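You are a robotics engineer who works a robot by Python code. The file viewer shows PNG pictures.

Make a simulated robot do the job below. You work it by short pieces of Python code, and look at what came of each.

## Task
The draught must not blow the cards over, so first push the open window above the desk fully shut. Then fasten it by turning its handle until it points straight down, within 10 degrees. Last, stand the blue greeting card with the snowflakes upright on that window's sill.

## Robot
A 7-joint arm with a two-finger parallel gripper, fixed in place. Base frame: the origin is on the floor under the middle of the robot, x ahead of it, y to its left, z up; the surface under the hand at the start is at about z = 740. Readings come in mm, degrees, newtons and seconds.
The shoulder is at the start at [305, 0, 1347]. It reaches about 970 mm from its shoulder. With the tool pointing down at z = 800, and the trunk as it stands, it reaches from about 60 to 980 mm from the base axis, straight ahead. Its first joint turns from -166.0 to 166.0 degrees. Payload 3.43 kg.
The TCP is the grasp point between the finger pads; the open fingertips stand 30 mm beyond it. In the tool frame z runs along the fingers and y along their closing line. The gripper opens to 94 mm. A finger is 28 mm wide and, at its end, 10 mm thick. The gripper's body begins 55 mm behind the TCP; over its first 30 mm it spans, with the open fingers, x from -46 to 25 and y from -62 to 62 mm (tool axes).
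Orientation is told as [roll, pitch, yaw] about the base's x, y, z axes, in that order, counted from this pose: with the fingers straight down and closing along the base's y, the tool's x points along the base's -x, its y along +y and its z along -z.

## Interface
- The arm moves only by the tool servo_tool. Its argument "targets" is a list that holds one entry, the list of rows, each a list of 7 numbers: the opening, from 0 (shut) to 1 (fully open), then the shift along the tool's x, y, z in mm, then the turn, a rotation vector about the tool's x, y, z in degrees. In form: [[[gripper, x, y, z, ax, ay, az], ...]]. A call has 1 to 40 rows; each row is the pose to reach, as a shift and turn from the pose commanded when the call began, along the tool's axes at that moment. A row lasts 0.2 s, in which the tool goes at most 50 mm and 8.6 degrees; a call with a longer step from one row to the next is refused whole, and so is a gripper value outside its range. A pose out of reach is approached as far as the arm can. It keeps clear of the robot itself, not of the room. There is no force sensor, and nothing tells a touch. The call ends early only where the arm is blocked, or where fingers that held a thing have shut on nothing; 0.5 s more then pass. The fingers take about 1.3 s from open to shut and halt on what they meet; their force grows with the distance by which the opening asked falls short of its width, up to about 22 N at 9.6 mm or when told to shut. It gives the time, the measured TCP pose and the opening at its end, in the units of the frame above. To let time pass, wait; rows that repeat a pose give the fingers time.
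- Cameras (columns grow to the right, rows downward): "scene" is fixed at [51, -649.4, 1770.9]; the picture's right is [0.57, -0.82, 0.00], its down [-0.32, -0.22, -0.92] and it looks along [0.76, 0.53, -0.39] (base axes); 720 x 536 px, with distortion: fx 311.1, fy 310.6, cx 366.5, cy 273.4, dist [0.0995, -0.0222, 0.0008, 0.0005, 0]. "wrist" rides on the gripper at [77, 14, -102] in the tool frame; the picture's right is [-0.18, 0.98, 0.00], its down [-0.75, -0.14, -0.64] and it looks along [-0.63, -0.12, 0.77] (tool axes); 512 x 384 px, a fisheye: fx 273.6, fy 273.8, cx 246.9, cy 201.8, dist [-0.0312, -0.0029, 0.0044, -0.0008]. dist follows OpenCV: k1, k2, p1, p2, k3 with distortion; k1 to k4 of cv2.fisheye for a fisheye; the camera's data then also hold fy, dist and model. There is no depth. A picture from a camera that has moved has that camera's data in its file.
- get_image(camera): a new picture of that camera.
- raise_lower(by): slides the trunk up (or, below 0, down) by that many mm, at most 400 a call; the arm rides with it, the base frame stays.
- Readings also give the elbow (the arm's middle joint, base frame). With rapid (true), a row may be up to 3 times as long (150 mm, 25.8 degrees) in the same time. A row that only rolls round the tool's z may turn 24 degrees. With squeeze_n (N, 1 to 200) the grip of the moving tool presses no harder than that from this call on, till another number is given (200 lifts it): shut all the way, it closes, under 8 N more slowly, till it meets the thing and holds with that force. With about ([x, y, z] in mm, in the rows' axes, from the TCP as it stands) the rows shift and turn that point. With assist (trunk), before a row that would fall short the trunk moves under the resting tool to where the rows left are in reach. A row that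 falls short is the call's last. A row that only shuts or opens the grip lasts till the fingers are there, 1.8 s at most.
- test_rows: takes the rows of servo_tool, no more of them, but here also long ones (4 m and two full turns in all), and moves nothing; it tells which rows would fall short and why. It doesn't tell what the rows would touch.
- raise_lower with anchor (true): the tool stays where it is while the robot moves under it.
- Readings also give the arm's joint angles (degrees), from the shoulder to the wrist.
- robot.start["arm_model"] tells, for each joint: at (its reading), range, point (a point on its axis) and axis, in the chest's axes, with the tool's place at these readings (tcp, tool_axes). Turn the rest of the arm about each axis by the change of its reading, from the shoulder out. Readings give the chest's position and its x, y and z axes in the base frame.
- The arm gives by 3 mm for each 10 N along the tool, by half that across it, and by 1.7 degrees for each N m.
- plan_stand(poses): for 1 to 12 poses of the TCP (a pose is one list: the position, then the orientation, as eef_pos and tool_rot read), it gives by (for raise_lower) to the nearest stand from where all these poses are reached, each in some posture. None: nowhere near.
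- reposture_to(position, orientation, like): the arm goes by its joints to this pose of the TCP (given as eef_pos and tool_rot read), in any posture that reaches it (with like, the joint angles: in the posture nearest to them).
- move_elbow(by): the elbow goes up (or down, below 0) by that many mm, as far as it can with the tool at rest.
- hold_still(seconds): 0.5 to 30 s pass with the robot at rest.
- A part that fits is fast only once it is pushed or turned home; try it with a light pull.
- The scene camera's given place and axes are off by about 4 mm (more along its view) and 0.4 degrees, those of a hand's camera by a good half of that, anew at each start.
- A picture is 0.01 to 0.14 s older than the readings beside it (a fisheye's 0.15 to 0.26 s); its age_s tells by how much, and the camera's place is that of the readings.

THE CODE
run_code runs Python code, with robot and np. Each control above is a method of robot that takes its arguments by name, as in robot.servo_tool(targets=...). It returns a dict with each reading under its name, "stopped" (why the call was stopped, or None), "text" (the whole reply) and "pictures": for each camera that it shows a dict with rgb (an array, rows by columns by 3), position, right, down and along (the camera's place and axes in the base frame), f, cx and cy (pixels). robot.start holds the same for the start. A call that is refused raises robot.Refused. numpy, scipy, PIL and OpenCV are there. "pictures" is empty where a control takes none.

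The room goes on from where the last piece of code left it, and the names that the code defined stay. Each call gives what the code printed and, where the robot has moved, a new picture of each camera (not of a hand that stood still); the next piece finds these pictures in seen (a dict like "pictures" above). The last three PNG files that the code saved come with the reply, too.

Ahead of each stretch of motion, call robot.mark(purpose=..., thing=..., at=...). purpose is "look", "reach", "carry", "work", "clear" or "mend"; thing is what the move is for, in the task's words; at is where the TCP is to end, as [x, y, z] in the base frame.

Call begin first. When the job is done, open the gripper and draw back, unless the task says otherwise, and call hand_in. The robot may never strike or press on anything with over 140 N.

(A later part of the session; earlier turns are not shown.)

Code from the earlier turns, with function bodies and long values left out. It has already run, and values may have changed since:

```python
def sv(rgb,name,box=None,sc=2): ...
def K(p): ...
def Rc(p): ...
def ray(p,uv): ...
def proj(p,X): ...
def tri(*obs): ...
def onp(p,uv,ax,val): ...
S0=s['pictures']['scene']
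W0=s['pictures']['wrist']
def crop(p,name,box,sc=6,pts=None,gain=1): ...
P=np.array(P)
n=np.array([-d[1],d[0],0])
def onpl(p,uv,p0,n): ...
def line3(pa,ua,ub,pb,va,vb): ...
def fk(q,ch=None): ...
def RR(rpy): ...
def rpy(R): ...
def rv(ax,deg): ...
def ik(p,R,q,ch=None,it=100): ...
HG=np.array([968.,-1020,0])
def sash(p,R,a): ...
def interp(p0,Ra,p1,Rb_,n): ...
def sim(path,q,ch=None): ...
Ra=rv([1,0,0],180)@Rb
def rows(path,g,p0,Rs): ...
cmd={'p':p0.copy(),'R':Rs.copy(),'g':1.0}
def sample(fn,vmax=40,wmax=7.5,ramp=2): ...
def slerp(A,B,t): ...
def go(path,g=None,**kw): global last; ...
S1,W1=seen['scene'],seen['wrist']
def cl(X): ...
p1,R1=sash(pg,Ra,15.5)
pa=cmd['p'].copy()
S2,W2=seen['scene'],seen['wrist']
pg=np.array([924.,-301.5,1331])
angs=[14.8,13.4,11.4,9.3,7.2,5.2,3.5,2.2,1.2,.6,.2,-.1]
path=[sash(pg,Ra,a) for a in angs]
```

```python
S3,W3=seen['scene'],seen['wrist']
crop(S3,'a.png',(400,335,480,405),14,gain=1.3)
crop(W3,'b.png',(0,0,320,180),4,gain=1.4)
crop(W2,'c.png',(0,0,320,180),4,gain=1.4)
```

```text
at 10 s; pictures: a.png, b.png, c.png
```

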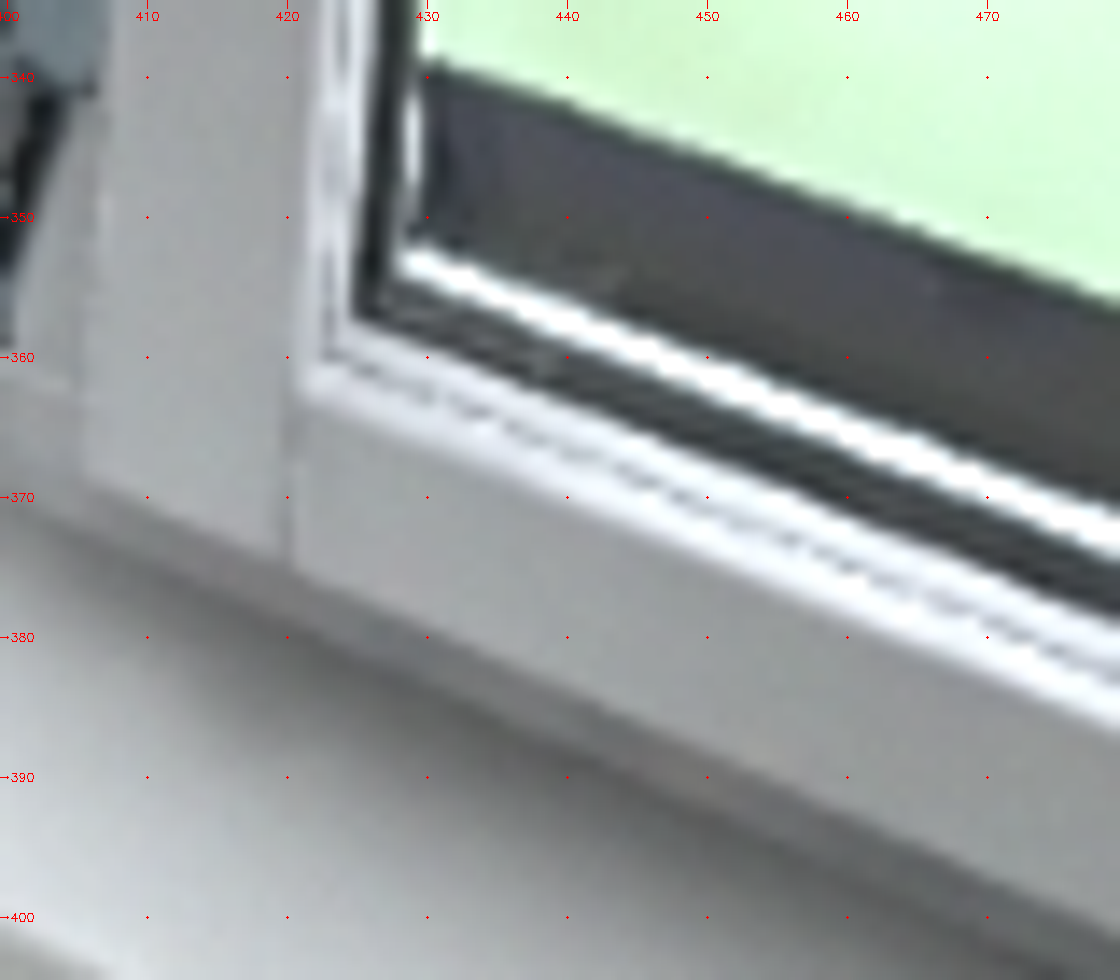

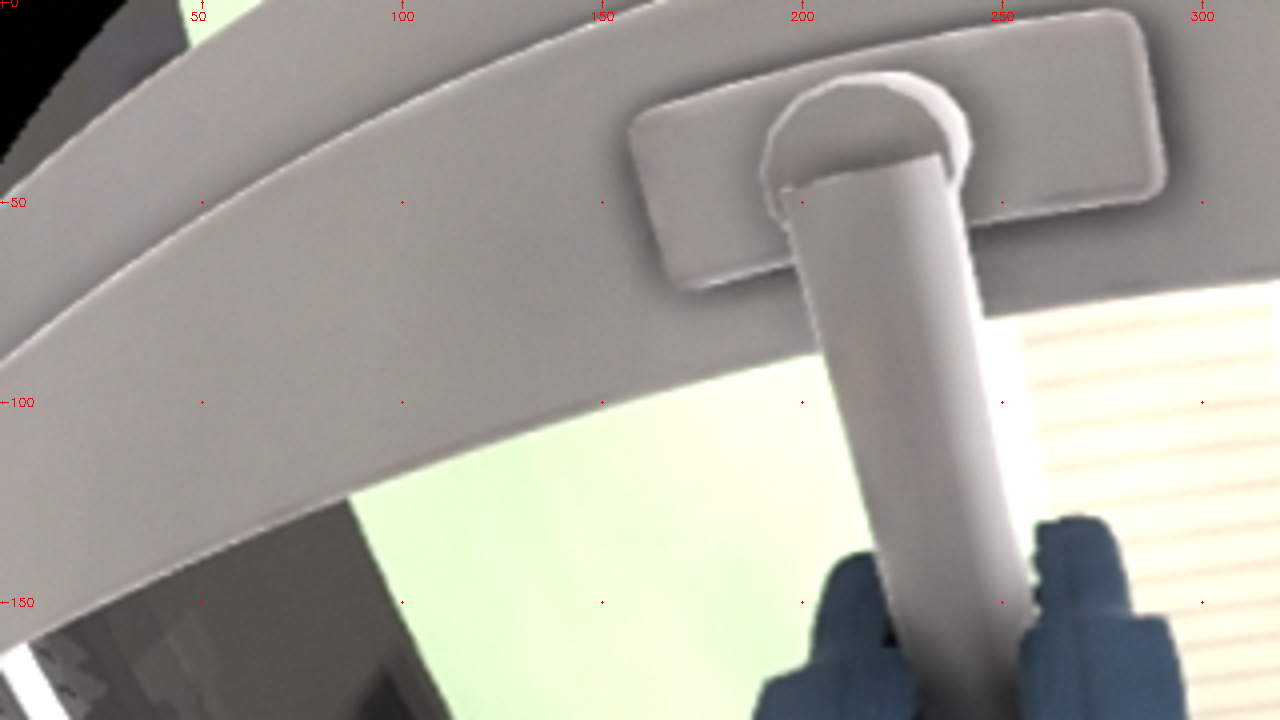

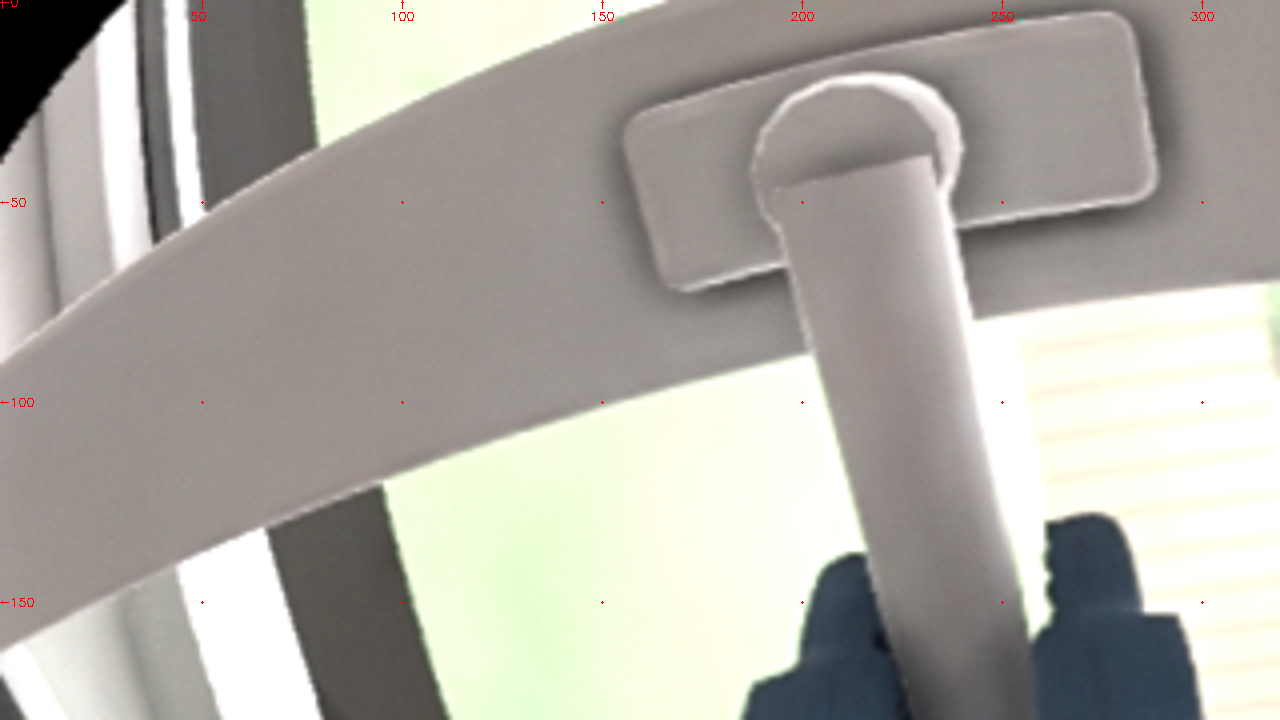

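```python
def edge(p,a,b,sign,w=3,step=2):
    g=p['rgb'].astype(float).mean(2);out=[]
    for x in range(int(a[0]),int(b[0]),step):
        y=int(round(a[1]+(b[1]-a[1])*(x-a[0])/(b[0]-a[0])))
        col=g[y-w-1:y+w+2,x];dd=sign*np.diff(col);i=np.argmax(dd[1:-1])+1
        ww=np.clip(dd[i-1:i+2],0,None)
        out.append((x,y-w-1+.5+(ww@np.arange(i-1,i+2))/ww.sum()))
    return out
def fit(p,a,b,sign,z):
    X=np.array([onp(p,uv,2,z) for uv in edge(p,a,b,sign)]);c=np.polyfit(X[:,1],X[:,0],1)
    return round(float(np.degrees(np.arctan(-c[0]))),2),round(float(np.polyval(c,-233)),1),round(float(np.std(X[:,0]-np.polyval(c,X[:,1]))),2)
print('sash now',fit(S3,(430,359.5),(670,461),1,995.8))
print('sash start',fit(S0,(412,391.5),(670,462),1,995.8))
print('outer sill',fit(S3,(434,340),(670,426),-1,880),fit(S0,(434,340),(670,426),-1,880))
print('frame',fit(S0,(424,357.5),(600,427),1,939))
print('sill front',fit(S0,(283,343),(382,392),-1,882))
for W in (W2,W3):
    print(W['position'])
for a,b in [((184,35.5),(154,28.5)),((266,18.5),(281.5,1.5)),((271,48.7),(289.5,49)),((191.5,65),(166.5,73.5)),((223.3,45.7),(212.5,42))]:
    X,e=tri((W1,a),(W2,b));print(cl(X),e,cl(onpl(W2,b,P[0]+n*8,n)))
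print([onp(W3,uv,0,958) for uv in [(155.5,28.5),(283.5,1.2),(291.7,49),(168,73.5)]])
```

```text
sash now (-1.23, 1006.7, 6.7)
sash start (15.41, 790.3, 0.3)
outer sill (0.57, 1288.3, 0.61) (0.55, 1288.3, 0.57)
frame (0.48, 1065.6, 0.58)
sill front (0.45, 855.0, 0.85)
[ 616.5 -293.  1343.5]
[ 817.8 -224.4 1343.7]
[ 950.8 -220.6 1300.7] [0.6, 0.6] [ 964.4 -220.5 1295.7]
[1000.  -220.7 1365.4] [1.2, 1.2] [ 964.4 -221.  1360.2]
[1022.  -255.5 1367.1] [0.2, 0.2] [ 964.4 -246.9 1360.2]
[ 944.4 -244.2 1302.3] [0.3, 0.3] [ 964.4 -247.  1295.5]
[ 895.8 -230.5 1333.6] [0.8, 0.8] [ 964.4 -236.4 1323.1]
[array([ 958. , -219.6, 1296.9]), array([ 958. , -219.9, 1361.4]), array([ 958. , -245.9, 1361.4]), array([ 958. , -245.9, 1296.6])]
at 10 s; pictures: none, as the robot has not moved
```

```python
def fit2(p,A,B,sign,w=2):
    g=p['rgb'].astype(float).mean(2);out=[]
    uv=proj(p,np.linspace(A,B,200))
    for x in range(int(uv[:,0].min())+1,int(uv[:,0].max()),2):
        y=int(round(np.interp(x,uv[:,0],uv[:,1])))
        if y>530: continue
        col=g[y-w-1:y+w+2,x];dd=sign*np.diff(col);i=np.argmax(dd[1:-1])+1
        ww=np.clip(dd[i-1:i+2],1e-6,None)
        out.append((x,y-w-1+.5+(ww@np.arange(i-1,i+2))/ww.sum()))
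    X=np.array([onp(p,u,2,A[2]) for u in out]);c=np.polyfit(X[:,1],X[:,0],1)
    return round(float(np.degrees(np.arctan(-c[0]))),2),round(float(np.polyval(c,-270)),1),round(float(np.polyval(c,-940)),1),round(float(np.std(X[:,0]-np.polyval(c,X[:,1]))),2)
A=onp(S3,(430,359.5),2,995.8);B=onp(S3,(674,456),2,995.8);print(A,B)
crop(S3,'a.png',(620,420,720,520),10,gain=1.3)
for xb in (988,993,998,1003): print(fit2(S3,A,[xb,-930,995.8],1))
```

```text
[ 998.3 -287.8  995.8] [1014.4 -948.   995.8]
(-2.09, 1007.4, 983.0, 5.81)
(-0.16, 1001.8, 999.9, 4.66)
(0.51, 999.0, 1005.0, 0.39)
(0.51, 999.0, 1005.0, 0.39)
at 10 s; pictures: a.png
```

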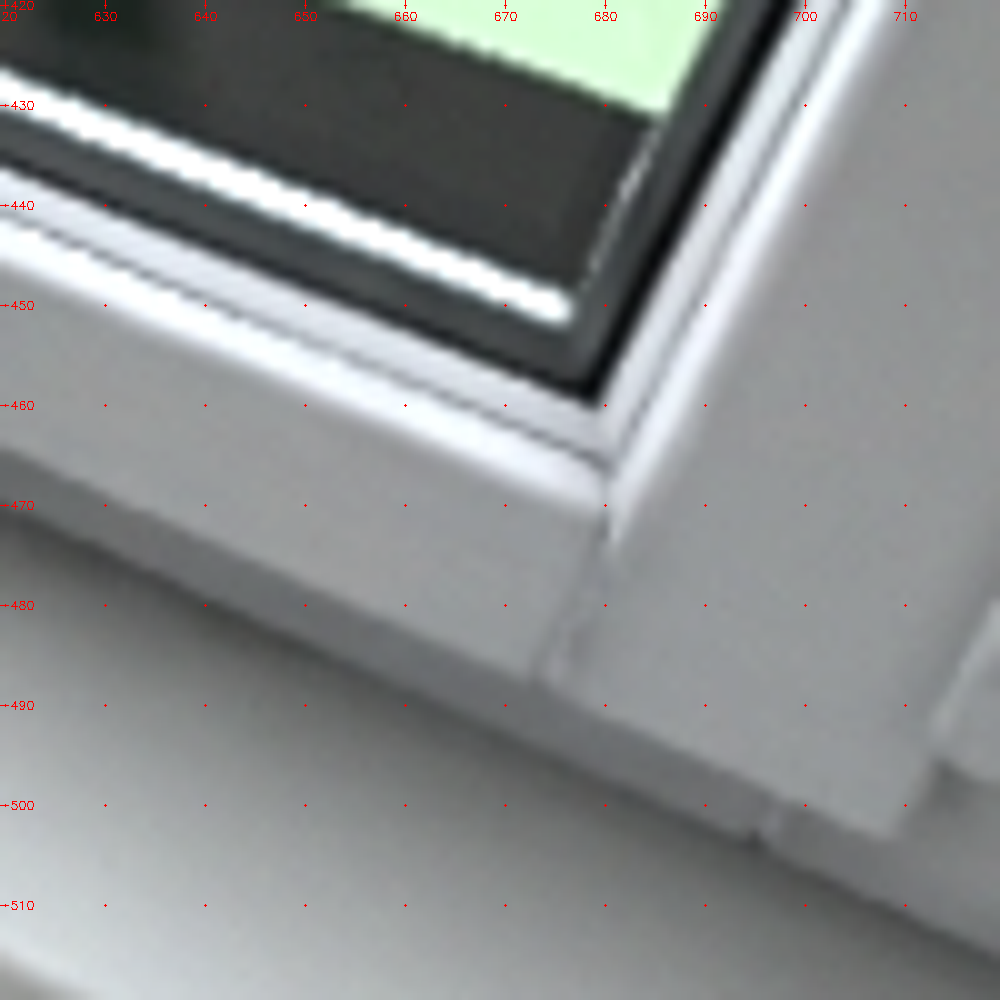

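```python
ax0=np.array([925.3,-233.3,1330.]);pc=np.array([925.3,-301.,1330])
angs=[3,9,17,25,33,41,49,57,65,73,80,85,88.5,90]
path=[(ax0+rv([1,0,0],a)@(pc-ax0),rv([1,0,0],a)@Ra) for a in angs]
print(robot.test_rows(targets=[rows(path,0,cmd['p'],cmd['R'])])['text'])
robot.mark(purpose='work',thing='window handle',at=list(map(float,path[-1][0])))
r=go(path,0)
```

```text
every row is in reach
time_s: 12.9
eef_pos: [919.6, -253.6, 1266.2]
tool_rot: [116.0, 88.9, -66.4]
grip_width: 26.6
joint angles: [47.8, 29.7, -21.6, 113.9, -146.0, 51.3, -12.0]
elbow: [473.1, -162.5, 1016.7]
joints allow a turn about the tool's z of: [250.0, -210.0]
trunk travel left (down, up): [-462.0, 28.0]
chest position: [306.1, -4.5, 1346.2]
chest axes: [[1.0, -0.0001, -0.0015], [0.0001, 1.0, 0.0028], [0.0015, -0.0028, 1.0]]
stopped None n 14 cmd [ 925.3 -233.3 1262.3] err [ -5.7 -20.3   3.9] [-1.  -0.5 -2.4]
at 13 s; pictures: scene, wrist
```

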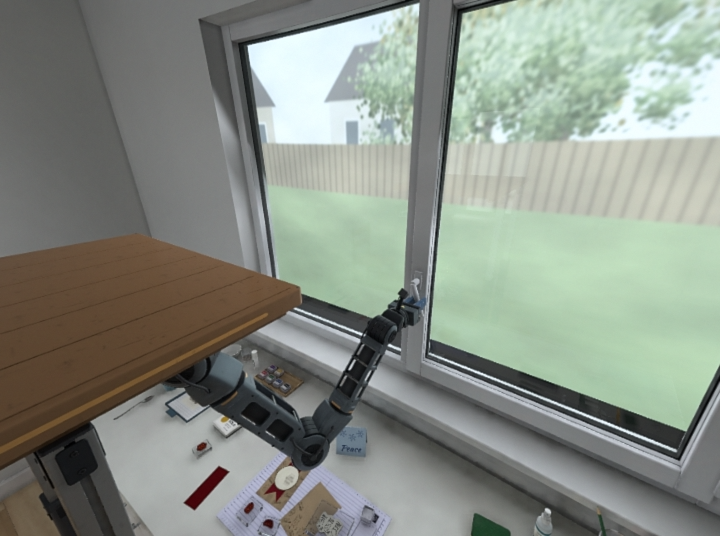

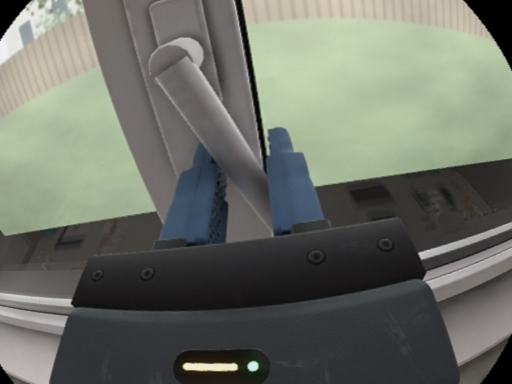

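```python
S4,W4=seen['scene'],seen['wrist']
print(fit2(S4,A,[1004,-930,995.8],1))
print('keeper',[onp(S0,uv,1,-217) for uv in [(416.3,271),(418.8,270.8),(416,281),(418.3,280.7)]])
crop(W4,'a.png',(110,0,350,260),4,gain=1.4)
crop(S4,'b.png',(385,260,450,330),15,gain=1.4)
crop(S0,'c.png',(400,260,430,290),30)
```

```text
(0.51, 999.0, 1005.0, 0.4)
keeper [array([ 978.3, -217. , 1354. ]), array([ 998.8, -217. , 1347.8]), array([ 981.4, -217. , 1314.5]), array([1000.5, -217. , 1308.6])]
at 13 s; pictures: a.png, b.png, c.png
```

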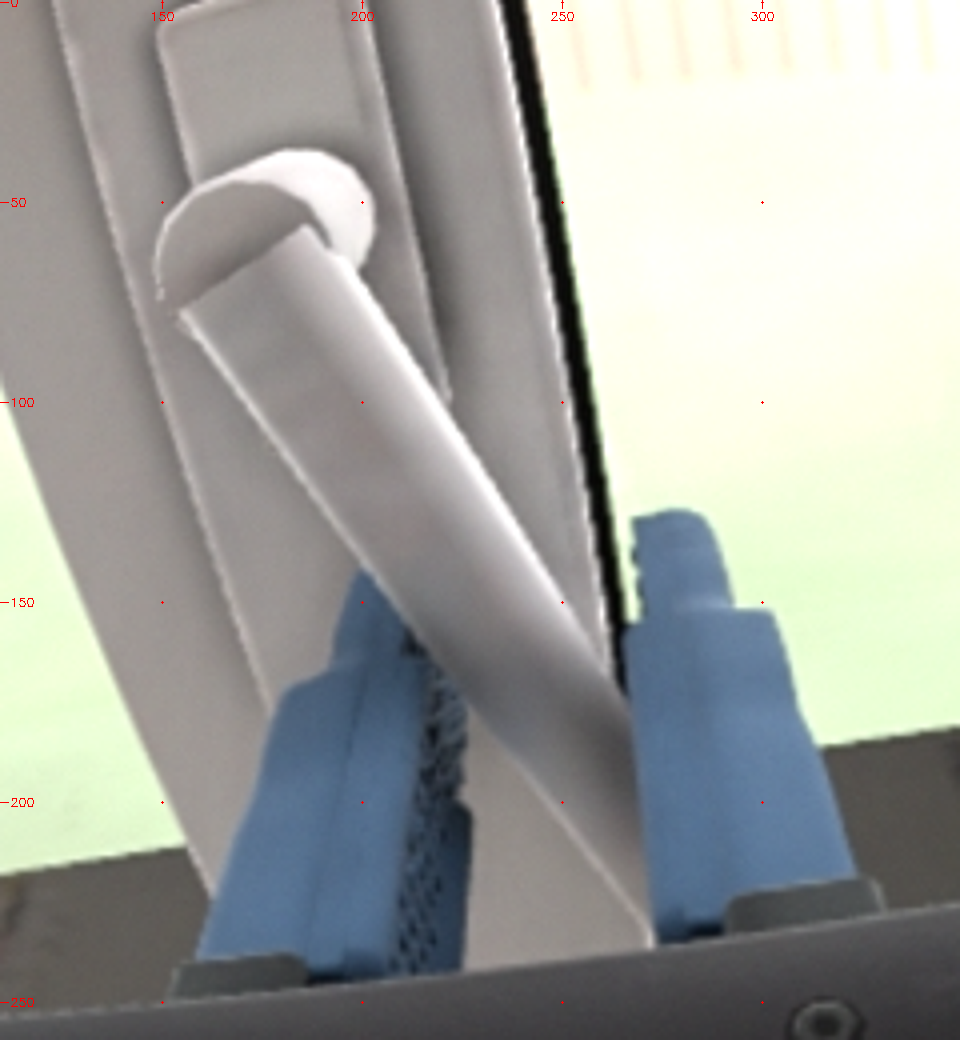

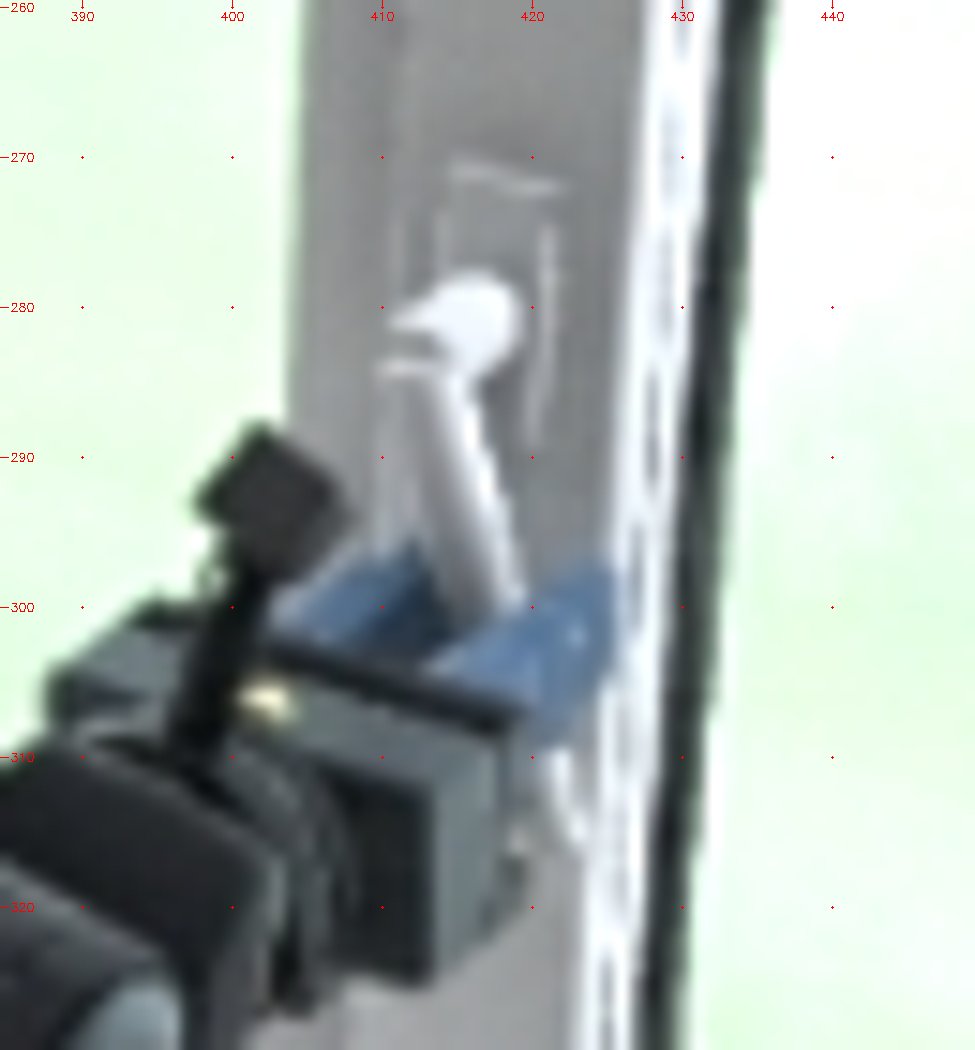

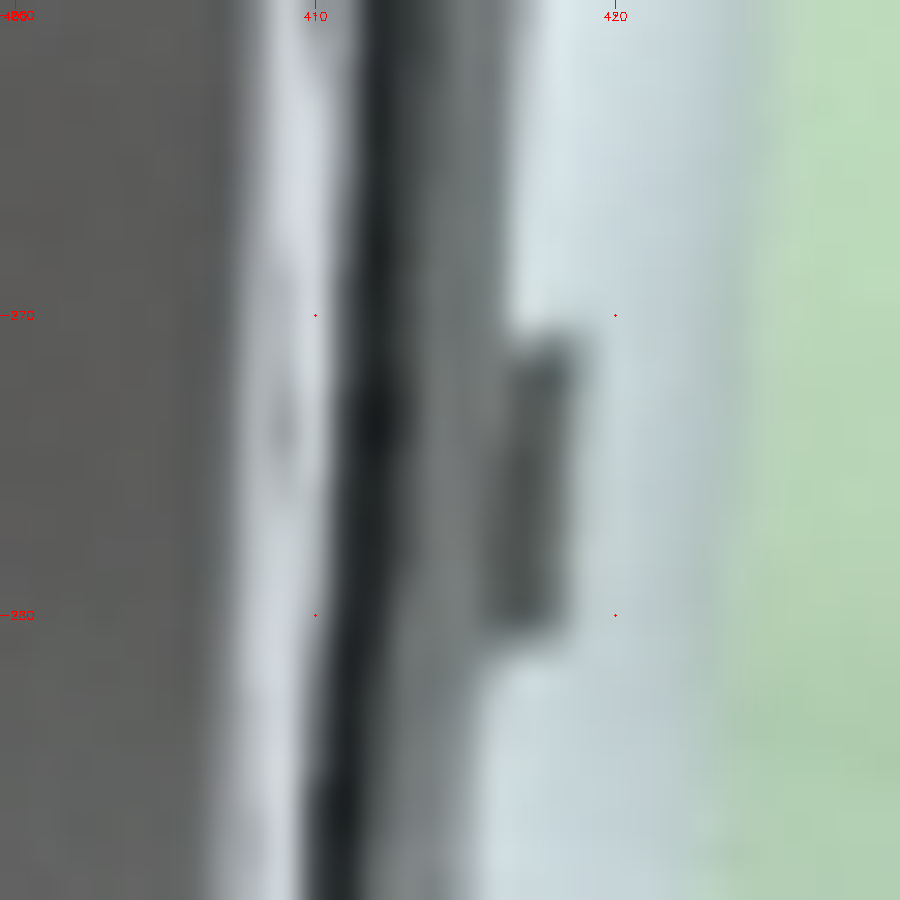

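```python
def lev(W,L,Rr,x=924):
    out=[]
    for e in (L,Rr):
        X=np.array([onp(W,uv,0,x) for uv in e]);c=np.polyfit(X[:,2],X[:,1],1);out.append(c);print(X[:,1:].tolist().__repr__()[:0],X[:,1:].round(1).tolist(),round(np.degrees(np.arctan(c[0])),1),round(np.polyval(c,1330),1))
lev(W4,[(159,84),(200,141),(250,203),(271,234)],[(199,68),(235,122),(265,173)])
print('neck',onp(W4,(170,66.5),0,923),'W3',onp(W3,(214.5,42.5),0,923),'plate',[onp(W4,uv,0,958) for uv in [(148.5,5),(203,5),(222,99)]])
lev(W3,[(197,58),(204,88),(218,138)],[(240,52),(245,79),(257,148)])
q=np.array(last['joint angles']);ch=np.array(last['chest position']);t,Rq,ps,axs=fk(q,ch);print(t,ps)
J=np.vstack([np.cross(axs,t-ps).T/1000,axs.T]);print(np.round(J.T@np.array([20,40,0,0,0,0]),2))
```

```text
[[-228.8, 1324.0], [-239.0, 1294.6], [-254.8, 1255.8], [-262.9, 1231.0]] 20.5 -226.3
 [[-246.2, 1326.4], [-255.6, 1300.3], [-264.6, 1272.4]] 18.8 -245.1
neck [ 923.  -235.4 1330. ] W3 [ 923.  -232.9 1329.2] plate [array([ 958. , -223.2, 1362.1]), array([ 958. , -249.6, 1353.8]), array([ 958. , -248.8, 1301.3])]
 [[-237.5, 1321.0], [-250.5, 1320.7], [-273.9, 1320.9]] 87.8 -18.3
 [[-238.8, 1337.6], [-250.1, 1337.4], [-281.9, 1336.6]] 88.7 -568.2
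[ 917.8 -254.1 1270.3] [[ 304.3   -4.  1447.5]
 [ 304.3   -4.  1347.5]
 [ 344.5  -48.4 1242.6]
 [ 470.2 -165.6 1015.5]
 [ 564.8 -203.9 1080.3]
 [ 713.  -245.7 1268. ]
 [ 782.9 -248.5 1268.8]]
[-29.5  -1.2 -24.1   4.    6.4   1.6  -0. ]
at 13 s; pictures: none, as the robot has not moved
```

```python
def hp(a,rad,x,roll=None):
    return np.array([x,-233.,1329.7])+rv([1,0,0],a)@np.array([0,-rad,0]),rv([1,0,0],a if roll is None else roll)@Ra
path=[hp(84,67.7,925),hp(77,67.7,924),hp(71,67.7,921),hp(70.3,68,919.5),hp(70.3,71,919),hp(70.3,82,919),hp(70.3,97,919),hp(70.3,105,919)]
gs=[0,.3,.33,.33,.33,.33,.33,.33]
robot.mark(purpose='mend',thing='window handle',at=list(map(float,path[-1][0])))
r=go(path,gs)
S5=robot.get_image(camera='scene')['pictures']['scene'];print(fit2(S5,A,[1004,-930,995.8],1))
```

```text
time_s: 14.8
eef_pos: [919.0, -267.9, 1233.0]
tool_rot: [90.0, 70.5, -89.7]
grip_width: 30.9
joint angles: [55.8, 28.8, -28.7, 110.4, -138.0, 46.8, -35.7]
elbow: [447.2, -175.5, 1011.2]
joints allow a turn about the tool's z of: [230.0, -190.0]
trunk travel left (down, up): [-462.0, 28.0]
chest position: [306.6, 0.1, 1345.5]
chest axes: [[1.0, 0.0, -0.0014], [0.0, 1.0, 0.0004], [0.0014, -0.0004, 1.0]]
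stopped None n 8 cmd [ 919.  -268.4 1230.8] err [0.  0.5 2.2] [0.2 0.  0.3]
(0.51, 999.0, 1005.0, 0.39)
at 15 s; pictures: scene, wrist
```

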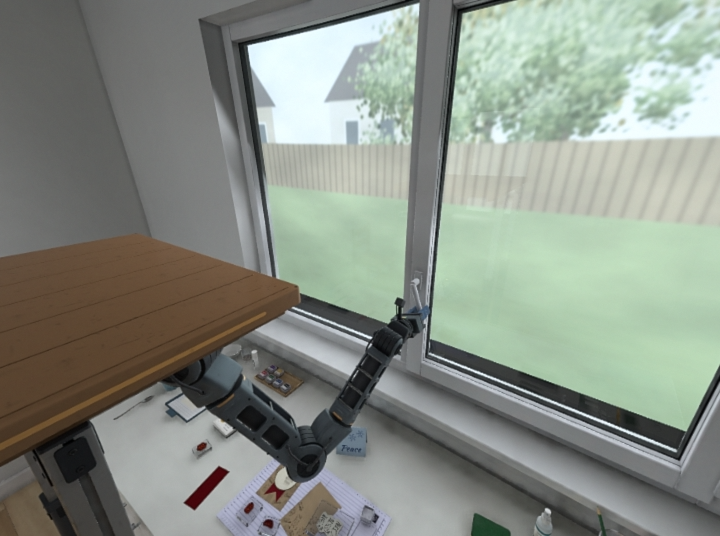

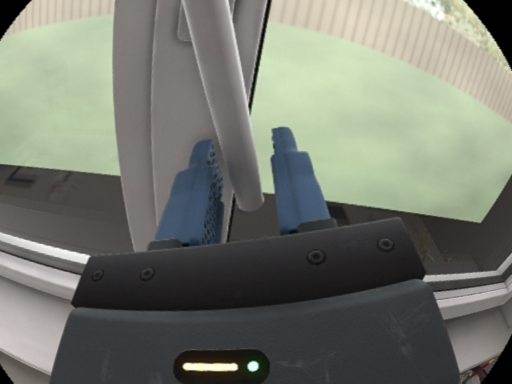

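```python
W5=seen['wrist'];print(onp(W5,(249,207),0,922))
path=[hp(70.3,106,919),hp(72,106,922),hp(75,106,924),hp(78,106,924),hp(81,106,924),hp(83.5,106,924),hp(85,106,924)]
robot.mark(purpose='work',thing='window handle',at=list(map(float,path[-1][0])))
r=go(path,0)
```

```text
[ 922.  -271.6 1220.9]
time_s: 16.5
eef_pos: [919.8, -254.7, 1228.8]
tool_rot: [94.1, 83.5, -87.4]
grip_width: 19.0
joint angles: [51.2, 26.6, -25.2, 111.8, -142.4, 46.7, -21.9]
elbow: [452.9, -154.9, 1006.4]
joints allow a turn about the tool's z of: [210.0, -200.0]
trunk travel left (down, up): [-462.0, 28.0]
chest position: [306.9, -2.3, 1346.4]
chest axes: [[1.0, -0.0002, -0.0011], [0.0002, 1.0, 0.0014], [0.0011, -0.0014, 1.0]]
stopped None n 7 cmd [ 924.  -242.2 1224.1] err [ -4.2 -12.5   4.7] [-1.5 -0.4 -1.5]
at 17 s; pictures: scene, wrist
```

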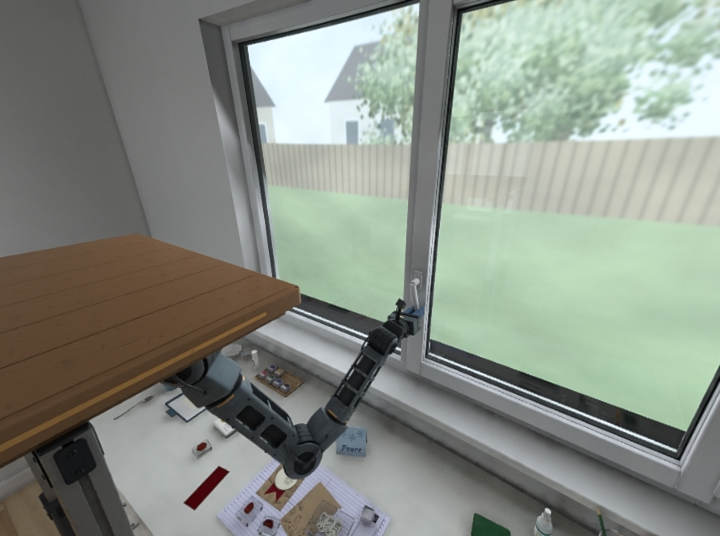

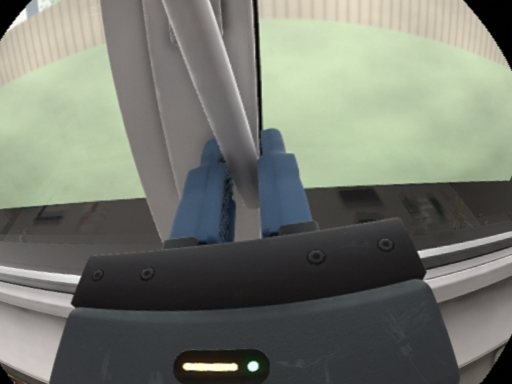

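```python
path=[hp(87,106,923.5,86),hp(90,106,923,87.5),hp(93,106,923,89),hp(95.5,106,923,90.2),hp(97.3,106,923,91)]
robot.mark(purpose='work',thing='window handle',at=[920,-233,1226])
r=go(path,0)
W6=robot.get_image(camera='wrist')['pictures']['wrist']
crop(W6,'a.png',(110,0,350,260),4,gain=1.4)
```

```text
time_s: 17.9
eef_pos: [919.7, -233.3, 1226.9]
tool_rot: [-95.5, 89.7, 82.8]
grip_width: 16.8
joint angles: [48.0, 25.0, -23.6, 113.9, -146.2, 47.8, -13.2]
elbow: [454.1, -140.9, 997.2]
joints allow a turn about the tool's z of: [200.0, -200.0]
trunk travel left (down, up): [-462.0, 28.0]
chest position: [307.2, -3.1, 1346.0]
chest axes: [[1.0, -0.0002, -0.0015], [0.0002, 1.0, 0.0019], [0.0015, -0.0019, 1.0]]
stopped None n 5 cmd [ 923.  -219.5 1224.6] err [ -3.3 -13.8   2.3] [-0.7 -0.  -1.7]
at 18 s; pictures: scene, wrist, a.png
```

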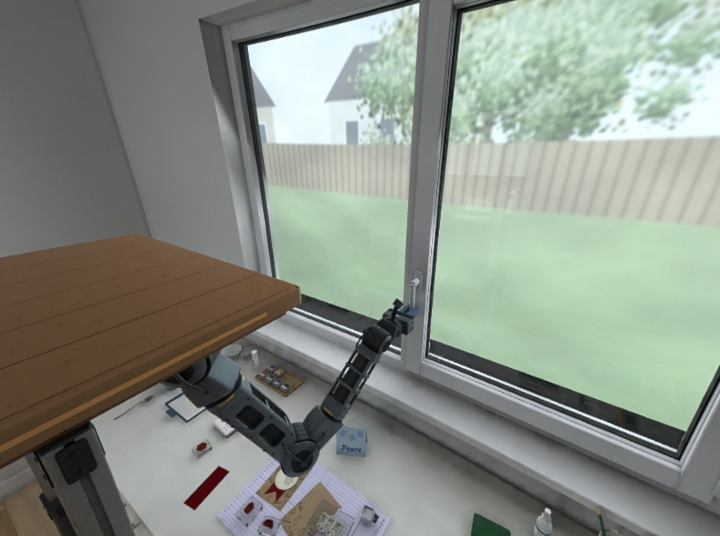

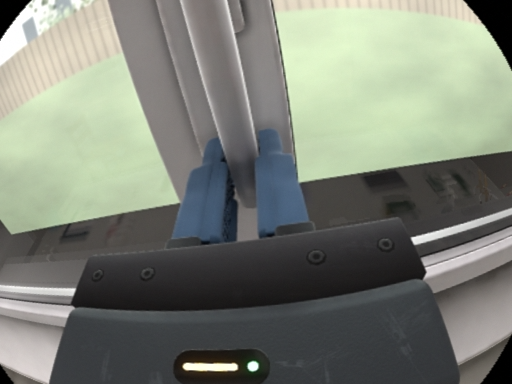

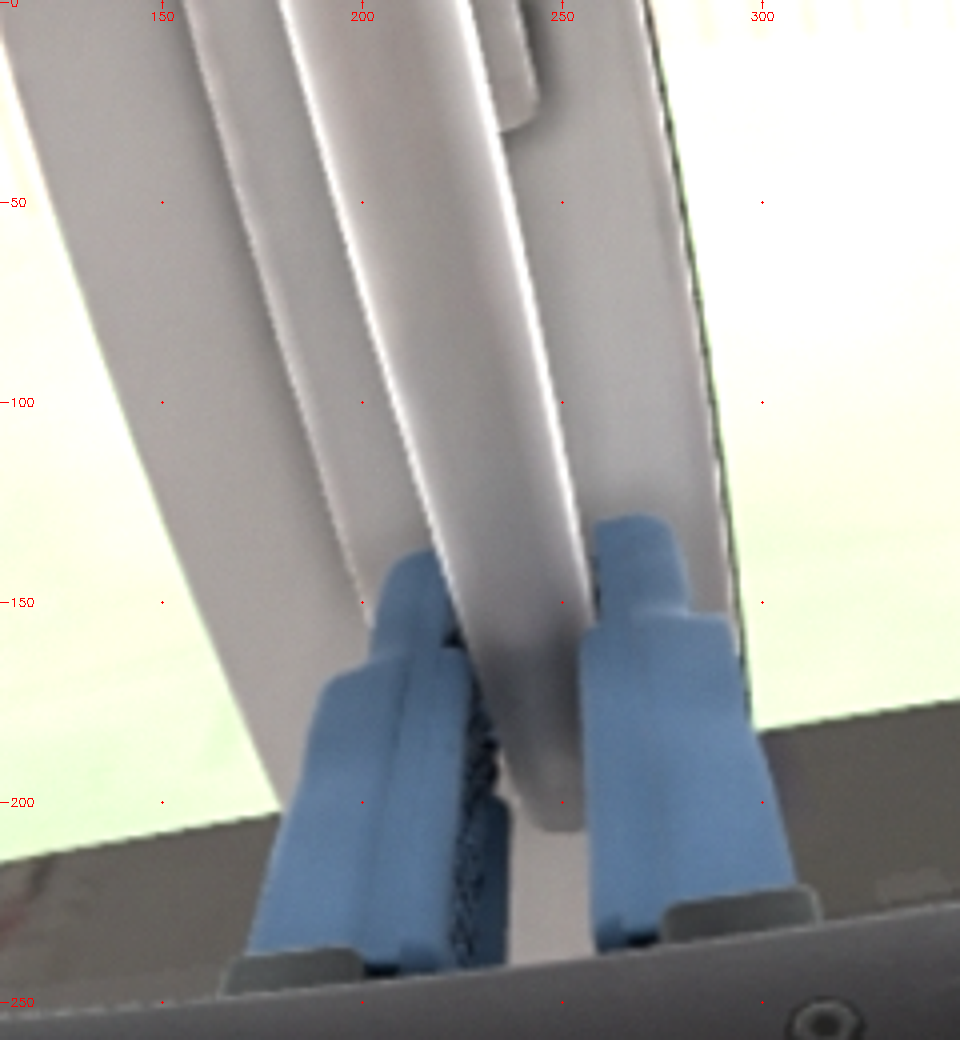

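```python
lev(W6,[(179.5,0),(200,76),(224,152)],[(227,0),(241,66),(257.5,148)],922)
lev(W6,[(156,0),(177,76),(201,152)],[(270,0),(280,60),(293,152)],966)
print(fit2(seen['scene'],A,[1004,-930,995.8],1))
from scipy.optimize import least_squares
def cardpts(v):
    x,y,z,a,w,h,b=v;u=np.array([-np.sin(np.radians(a)),np.cos(np.radians(a)),0]);m=np.array([u[1],-u[0],0]);c=np.array([x,y,z]);Z=np.array([0,0,h])
    return dict(TL=c+u*w/2+Z,TR=c-u*w/2+Z,FL=c+u*w/2-m*b/2,FR=c-u*w/2-m*b/2,BL=c+u*w/2+m*b/2,BR=c-u*w/2+m*b/2)
obs=[(S0,'FL',(335.7,453.3)),(W0,'FL',(227.3,79.3)),(S0,'FR',(365,456.5)),(W0,'FR',(203,98.8)),(S0,'TL',(336,425.5)),(W0,'TL',(231,93)),(S0,'TR',(365.7,427.3)),(W0,'TR',(205,115)),(S0,'BR',(366.7,442.5)),(W0,'BL',(235.3,93.5))]
def fitcard(obs,v0):
    f=lambda v:np.concatenate([proj(p,cardpts(v)[k])[0]-uv for p,k,uv in obs])
    o=least_squares(f,v0);print(o.x,o.fun);return o.x
cv_=fitcard(obs,[690,-139,742,30,104,103,56])
def bez(P,t):
    P=[np.array(p,float) for p in P]
    while len(P)>1:P=[a+(b-a)*t for a,b in zip(P[:-1],P[1:])]
    return P[0]
ph,Rh=hp(90,105,919.5)
rel=[hp(93.5,105.5,921,90.5),(ph,Rh),(ph-[1,0,0],Rh),(ph-[8,0,0],Rh),(ph-[28,0,0],Rh),(ph-[55,0,0],Rh)]
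pc0=np.array([cv_[0],cv_[1],925]);Rcard=RR([0,0,cv_[3]-90])
tr=sample(lambda t:(bez([ph-[55,0,0],[770,-215,1190],[pc0[0],pc0[1],1000],pc0],t),slerp(Rh,Rcard,t)))
print(len(tr));print(robot.test_rows(targets=[rows(rel+tr,.5,cmd['p'],cmd['R'])])['text'])
sim(rel+tr,last['joint angles'])
```

```text
[[-227.1, 1314.8], [-227.2, 1283.0], [-228.4, 1248.0]] 1.1 -226.6
 [[-243.4, 1310.1], [-243.1, 1283.4], [-242.9, 1246.9]] -0.5 -243.6
 [[-207.1, 1324.2], [-206.8, 1278.0], [-206.9, 1227.8]] -0.1 -207.0
 [[-263.5, 1309.1], [-262.9, 1274.7], [-262.8, 1216.0]] -0.4 -263.4
(0.51, 999.0, 1005.0, 0.38)
[ 691.5 -140.9  746.8   27.8  100.8   97.7   53.4] [ 1.  -0.6 -0.5 -0.3  0.  -0.5  0.1 -0.8  1.5 -0.5 -0.4  0.8  0.2  0.7
 -0.6 -0.5  0.2 -0.5  2.3 -2.4]
21
every row is in reach
[ 921.  -226.6 1224.4] [  48.5   24.9  -24.2  113.3 -143.7   47.5  -14.9] 0.0 elb [ 451.5 -140.1  997. ] wr [ 716.  -226.6 1224.3]
[ 919.5 -233.  1224.7] [  49.2   25.1  -24.2  112.9 -142.6   47.6  -16.1] 0.0 elb [ 450.7 -143.1  997.9] wr [ 714.5 -233.1 1224.6]
[ 918.5 -233.  1224.7] [  49.3   25.   -24.2  113.1 -142.5   47.7  -16.1] 0.0 elb [ 450.1 -142.8  997.5] wr [ 713.5 -233.1 1224.6]
[ 911.5 -233.  1224.7] [  49.8   24.3  -24.1  114.2 -142.2   48.3  -16.4] 0.0 elb [ 445.9 -140.9  995. ] wr [ 706.5 -233.1 1224.6]
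[ 891.5 -233.  1224.7] [  51.4   22.3  -24.   117.4 -141.3   50.1  -17.1] 0.0 elb [ 434.2 -135.   988.3] wr [ 686.5 -233.1 1224.6]
[ 864.5 -233.  1224.7] [  53.6   19.6  -23.6  121.5 -139.8   52.6  -18.2] 0.0 elb [ 418.8 -126.4  980.1] wr [ 659.5 -233.1 1224.6]
[ 859.5 -232.  1222.7] [  54.8   19.7  -24.   121.8 -137.5   54.4  -20.8] 0.0 elb [ 416.4 -128.7  980.2] wr [ 654.6 -237.6 1226.1]
[ 849.7 -229.7 1218. ] [  57.    19.8  -24.7  122.4 -133.3   58.2  -25.8] 0.0 elb [ 411.8 -133.1  980.4] wr [ 645.7 -246.1 1228.7]
[ 835.3 -225.6 1208.9] [  60.    19.9  -25.6  123.  -128.1   64.   -32.5] 0.0 elb [ 405.7 -138.7  980.8] wr [ 634.  -257.2 1231.6]
[ 821.2 -220.8 1197.7] [  62.5   20.1  -26.4  123.4 -124.    69.8  -38.6] 0.0 elb [ 400.3 -143.3  981.1] wr [ 624.5 -266.3 1233.4]
[ 807.5 -215.4 1184.7] [  64.6   20.2  -27.2  123.6 -121.    75.5  -44.1] 0.0 elb [ 395.6 -146.8  981.3] wr [ 617.2 -273.3 1234.2]
[ 794.4 -209.5 1170. ] [  66.4   20.2  -28.2  123.7 -118.9   81.   -49.3] 0.0 elb [ 391.4 -149.2  981.3] wr [ 612.  -278.  1233.9]
[ 781.7 -203.3 1153.9] [  67.9   20.1  -29.3  123.8 -117.7   86.4  -54.3] 0.0 elb [ 387.7 -150.6  981. ] wr [ 608.9 -280.5 1232.6]
[ 769.7 -196.8 1136.6] [  69.2   20.   -30.7  123.8 -117.3   91.4  -59.2] 0.0 elb [ 384.6 -150.8  980.4] wr [ 607.8 -280.7 1230.2]
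[ 758.3 -190.1 1118.4] [  70.3   19.7  -32.3  123.8 -117.7   96.2  -64. ] 0.0 elb [ 381.8 -150.   979.5] wr [ 608.4 -278.5 1226.8]
[ 747.6 -183.5 1099.6] [  71.2   19.4  -34.1  123.7 -118.9  100.7  -68.9] 0.0 elb [ 379.4 -148.   978.2] wr [ 610.8 -274.2 1222.4]
[ 737.7 -176.9 1080.3] [  72.    18.9  -36.1  123.7 -120.9  104.8  -73.8] 0.0 elb [ 377.4 -145.2  976.7] wr [ 614.7 -267.6 1217. ]
[ 728.6 -170.6 1060.7] [  72.6   18.4  -38.4  123.6 -123.6  108.6  -78.8] 0.0 elb [ 375.6 -141.5  974.9] wr [ 620.1 -259.  1210.5]
[ 720.4 -164.6 1041.2] [  73.2   17.8  -41.   123.4 -127.1  112.   -84. ] 0.0 elb [ 374.1 -137.1  973. ] wr [ 626.6 -248.5 1203.1]
[ 713.  -159.  1021.9] [  73.7   17.2  -43.8  123.1 -131.1  114.9  -89.3] 0.0 elb [ 372.8 -132.5  971.1] wr [ 634.2 -236.2 1194.7]
[ 706.7 -153.9 1003.2] [  81.    19.3  -55.6  122.6 -132.9  114.7  -91.8] 0.0 elb [ 361.7 -146.7  974.6] wr [ 642.6 -222.5 1185.4]
[ 701.4 -149.5  985.1] [  84.9   21.3  -64.   122.  -135.4  114.9  -94.5] 0.0 elb [ 355.3 -158.2  978.4] wr [ 651.7 -207.5 1175.4]
[ 697.1 -145.9  968.1] [  87.    23.6  -70.9  121.1 -137.9  114.9  -96.8] 0.0 elb [ 351.7 -170.6  983.5] wr [ 661.3 -191.5 1164.7]
[ 694.1 -143.2  952.2] [  87.6   26.2  -76.6  120.  -140.3  115.   -98.8] 0.0 elb [ 351.4 -183.7  989.9] wr [ 671.2 -174.9 1153.4]
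[ 692.2 -141.5  937.8] [  87.1   29.   -81.4  118.7 -142.5  115.  -100.5] 0.0 elb [ 354.5 -197.7  997.9] wr [ 681.3 -157.9 1141.8]
[ 691.6 -141.   929.1] [  86.2   31.   -84.2  117.6 -143.7  115.  -101.3] 0.0 elb [ 358.6 -207.4 1004.2] wr [ 688.1 -146.6 1133.9]
[ 691.5 -140.9  925. ] [  85.6   32.1  -85.5  117.1 -144.3  115.  -101.7] 0.0 elb [ 361.3 -212.4 1007.7] wr [ 691.5 -141.  1130. ]
at 18 s; pictures: scene, wrist
```

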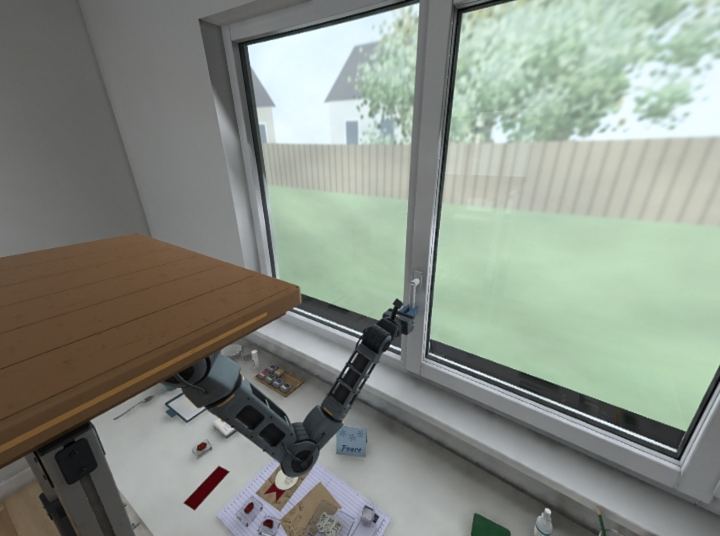

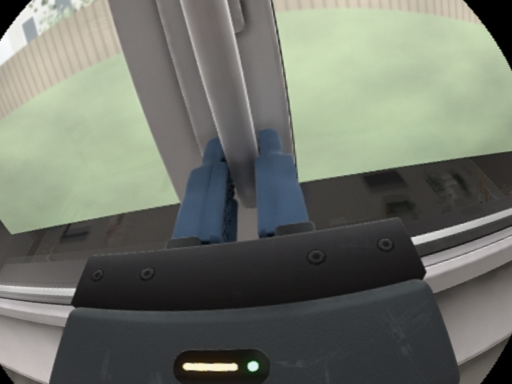

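```python
rel=[hp(93.5,105.5,921,90.5),(ph,Rh),(ph,Rh),(ph-[8,0,0],Rh),(ph-[30,0,0],Rh),(ph-[55,0,0],Rh)]
robot.mark(purpose='clear',thing='window handle',at=list(map(float,rel[-1][0])))
r=go(rel,[0,0,.45,.45,.45,.45])
W7=robot.get_image(camera='wrist')['pictures']['wrist']
if r['stopped'] is None:
    pc0=np.array([cv_[0],cv_[1],905]);Rcard=RR([0,0,-61.5])
    tr=sample(lambda t:(bez([ph-[55,0,0],[770,-215,1190],[pc0[0],pc0[1],1000],pc0],t),slerp(Rh,Rcard,t)))
    robot.mark(purpose='reach',thing='blue greeting card with the snowflakes',at=list(map(float,pc0)))
    r=go(tr,.45)
crop(W7,'a.png',(0,0,512,384),2)
```

```text
time_s: 20.7
eef_pos: [863.6, -232.4, 1226.0]
tool_rot: [-83.6, 89.7, 96.4]
grip_width: 42.9
joint angles: [53.0, 19.7, -23.0, 122.0, -140.0, 53.1, -17.6]
elbow: [416.6, -127.8, 982.0]
joints allow a turn about the tool's z of: [200.0, -210.0]
trunk travel left (down, up): [-462.0, 28.0]
chest position: [306.2, 0.2, 1345.1]
chest axes: [[1.0, 0.0, -0.0014], [0.0, 1.0, 0.0003], [0.0014, -0.0003, 1.0]]
stopped None n 6 cmd [ 864.5 -233.  1224.7] err [-0.9  0.6  1.3] [ 0.3  0.  -0. ]
time_s: 25.4
eef_pos: [690.9, -140.5, 905.7]
tool_rot: [0.0, 0.0, -61.6]
grip_width: 42.9
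joint angles: [87.2, 38.1, -93.0, 115.9, -139.6, 108.5, -96.8]
elbow: [355.8, -242.5, 1027.8]
joints allow a turn about the tool's z of: [280.0, -120.0]
trunk travel left (down, up): [-462.0, 28.0]
chest position: [306.2, 0.4, 1345.8]
chest axes: [[1.0, 0.0, -0.0013], [0.0, 1.0, 0.0003], [0.0013, -0.0003, 1.0]]
stopped None n 21 cmd [ 691.5 -140.9  905. ] err [-0.6  0.4  0.7] [-0.  -0.  -0.1]
at 25 s; pictures: scene, wrist, a.png
```

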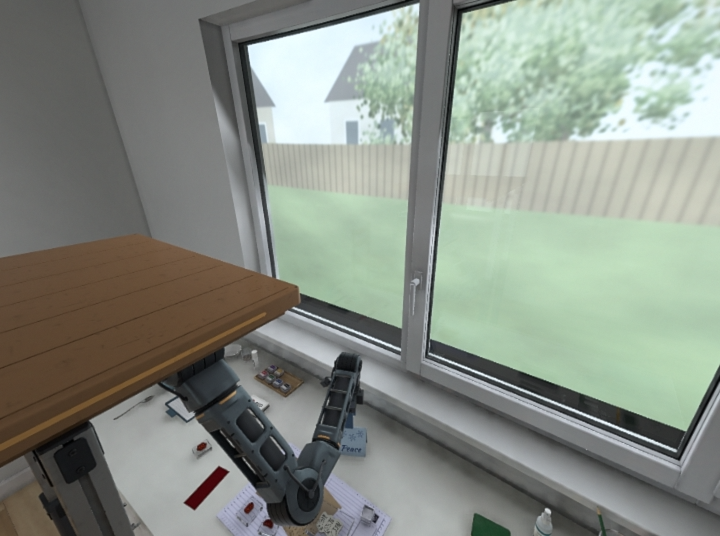

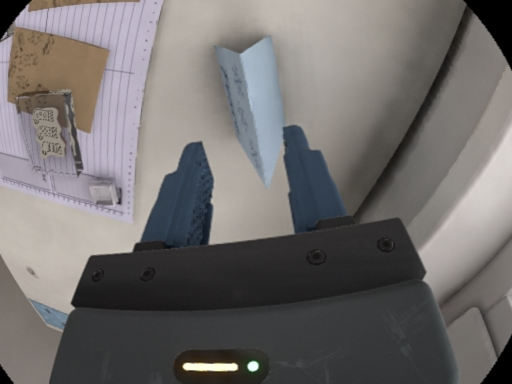

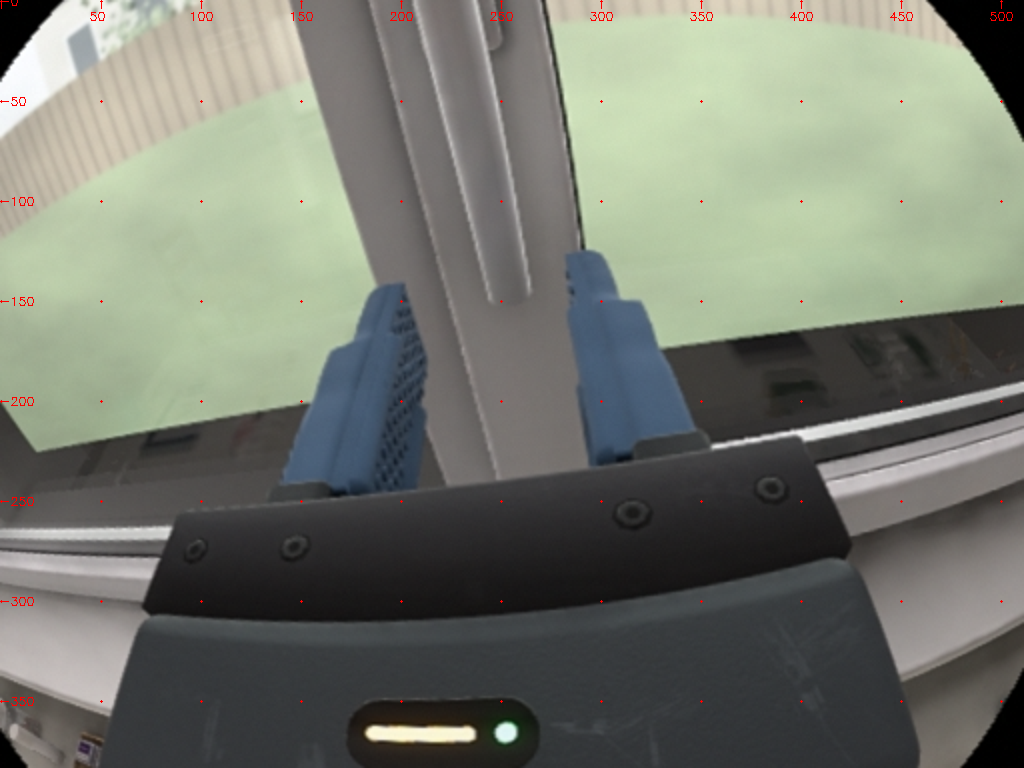

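```python
S8,W8=seen['scene'],seen['wrist']
crop(W8,'a.png',(190,25,320,200),7)
crop(W0,'b.png',(0,50,140,170),8,gain=1.4)
crop(W8,'c.png',(330,0,512,384),3,gain=1.4)
```

```text
at 25 s; pictures: a.png, b.png, c.png
```

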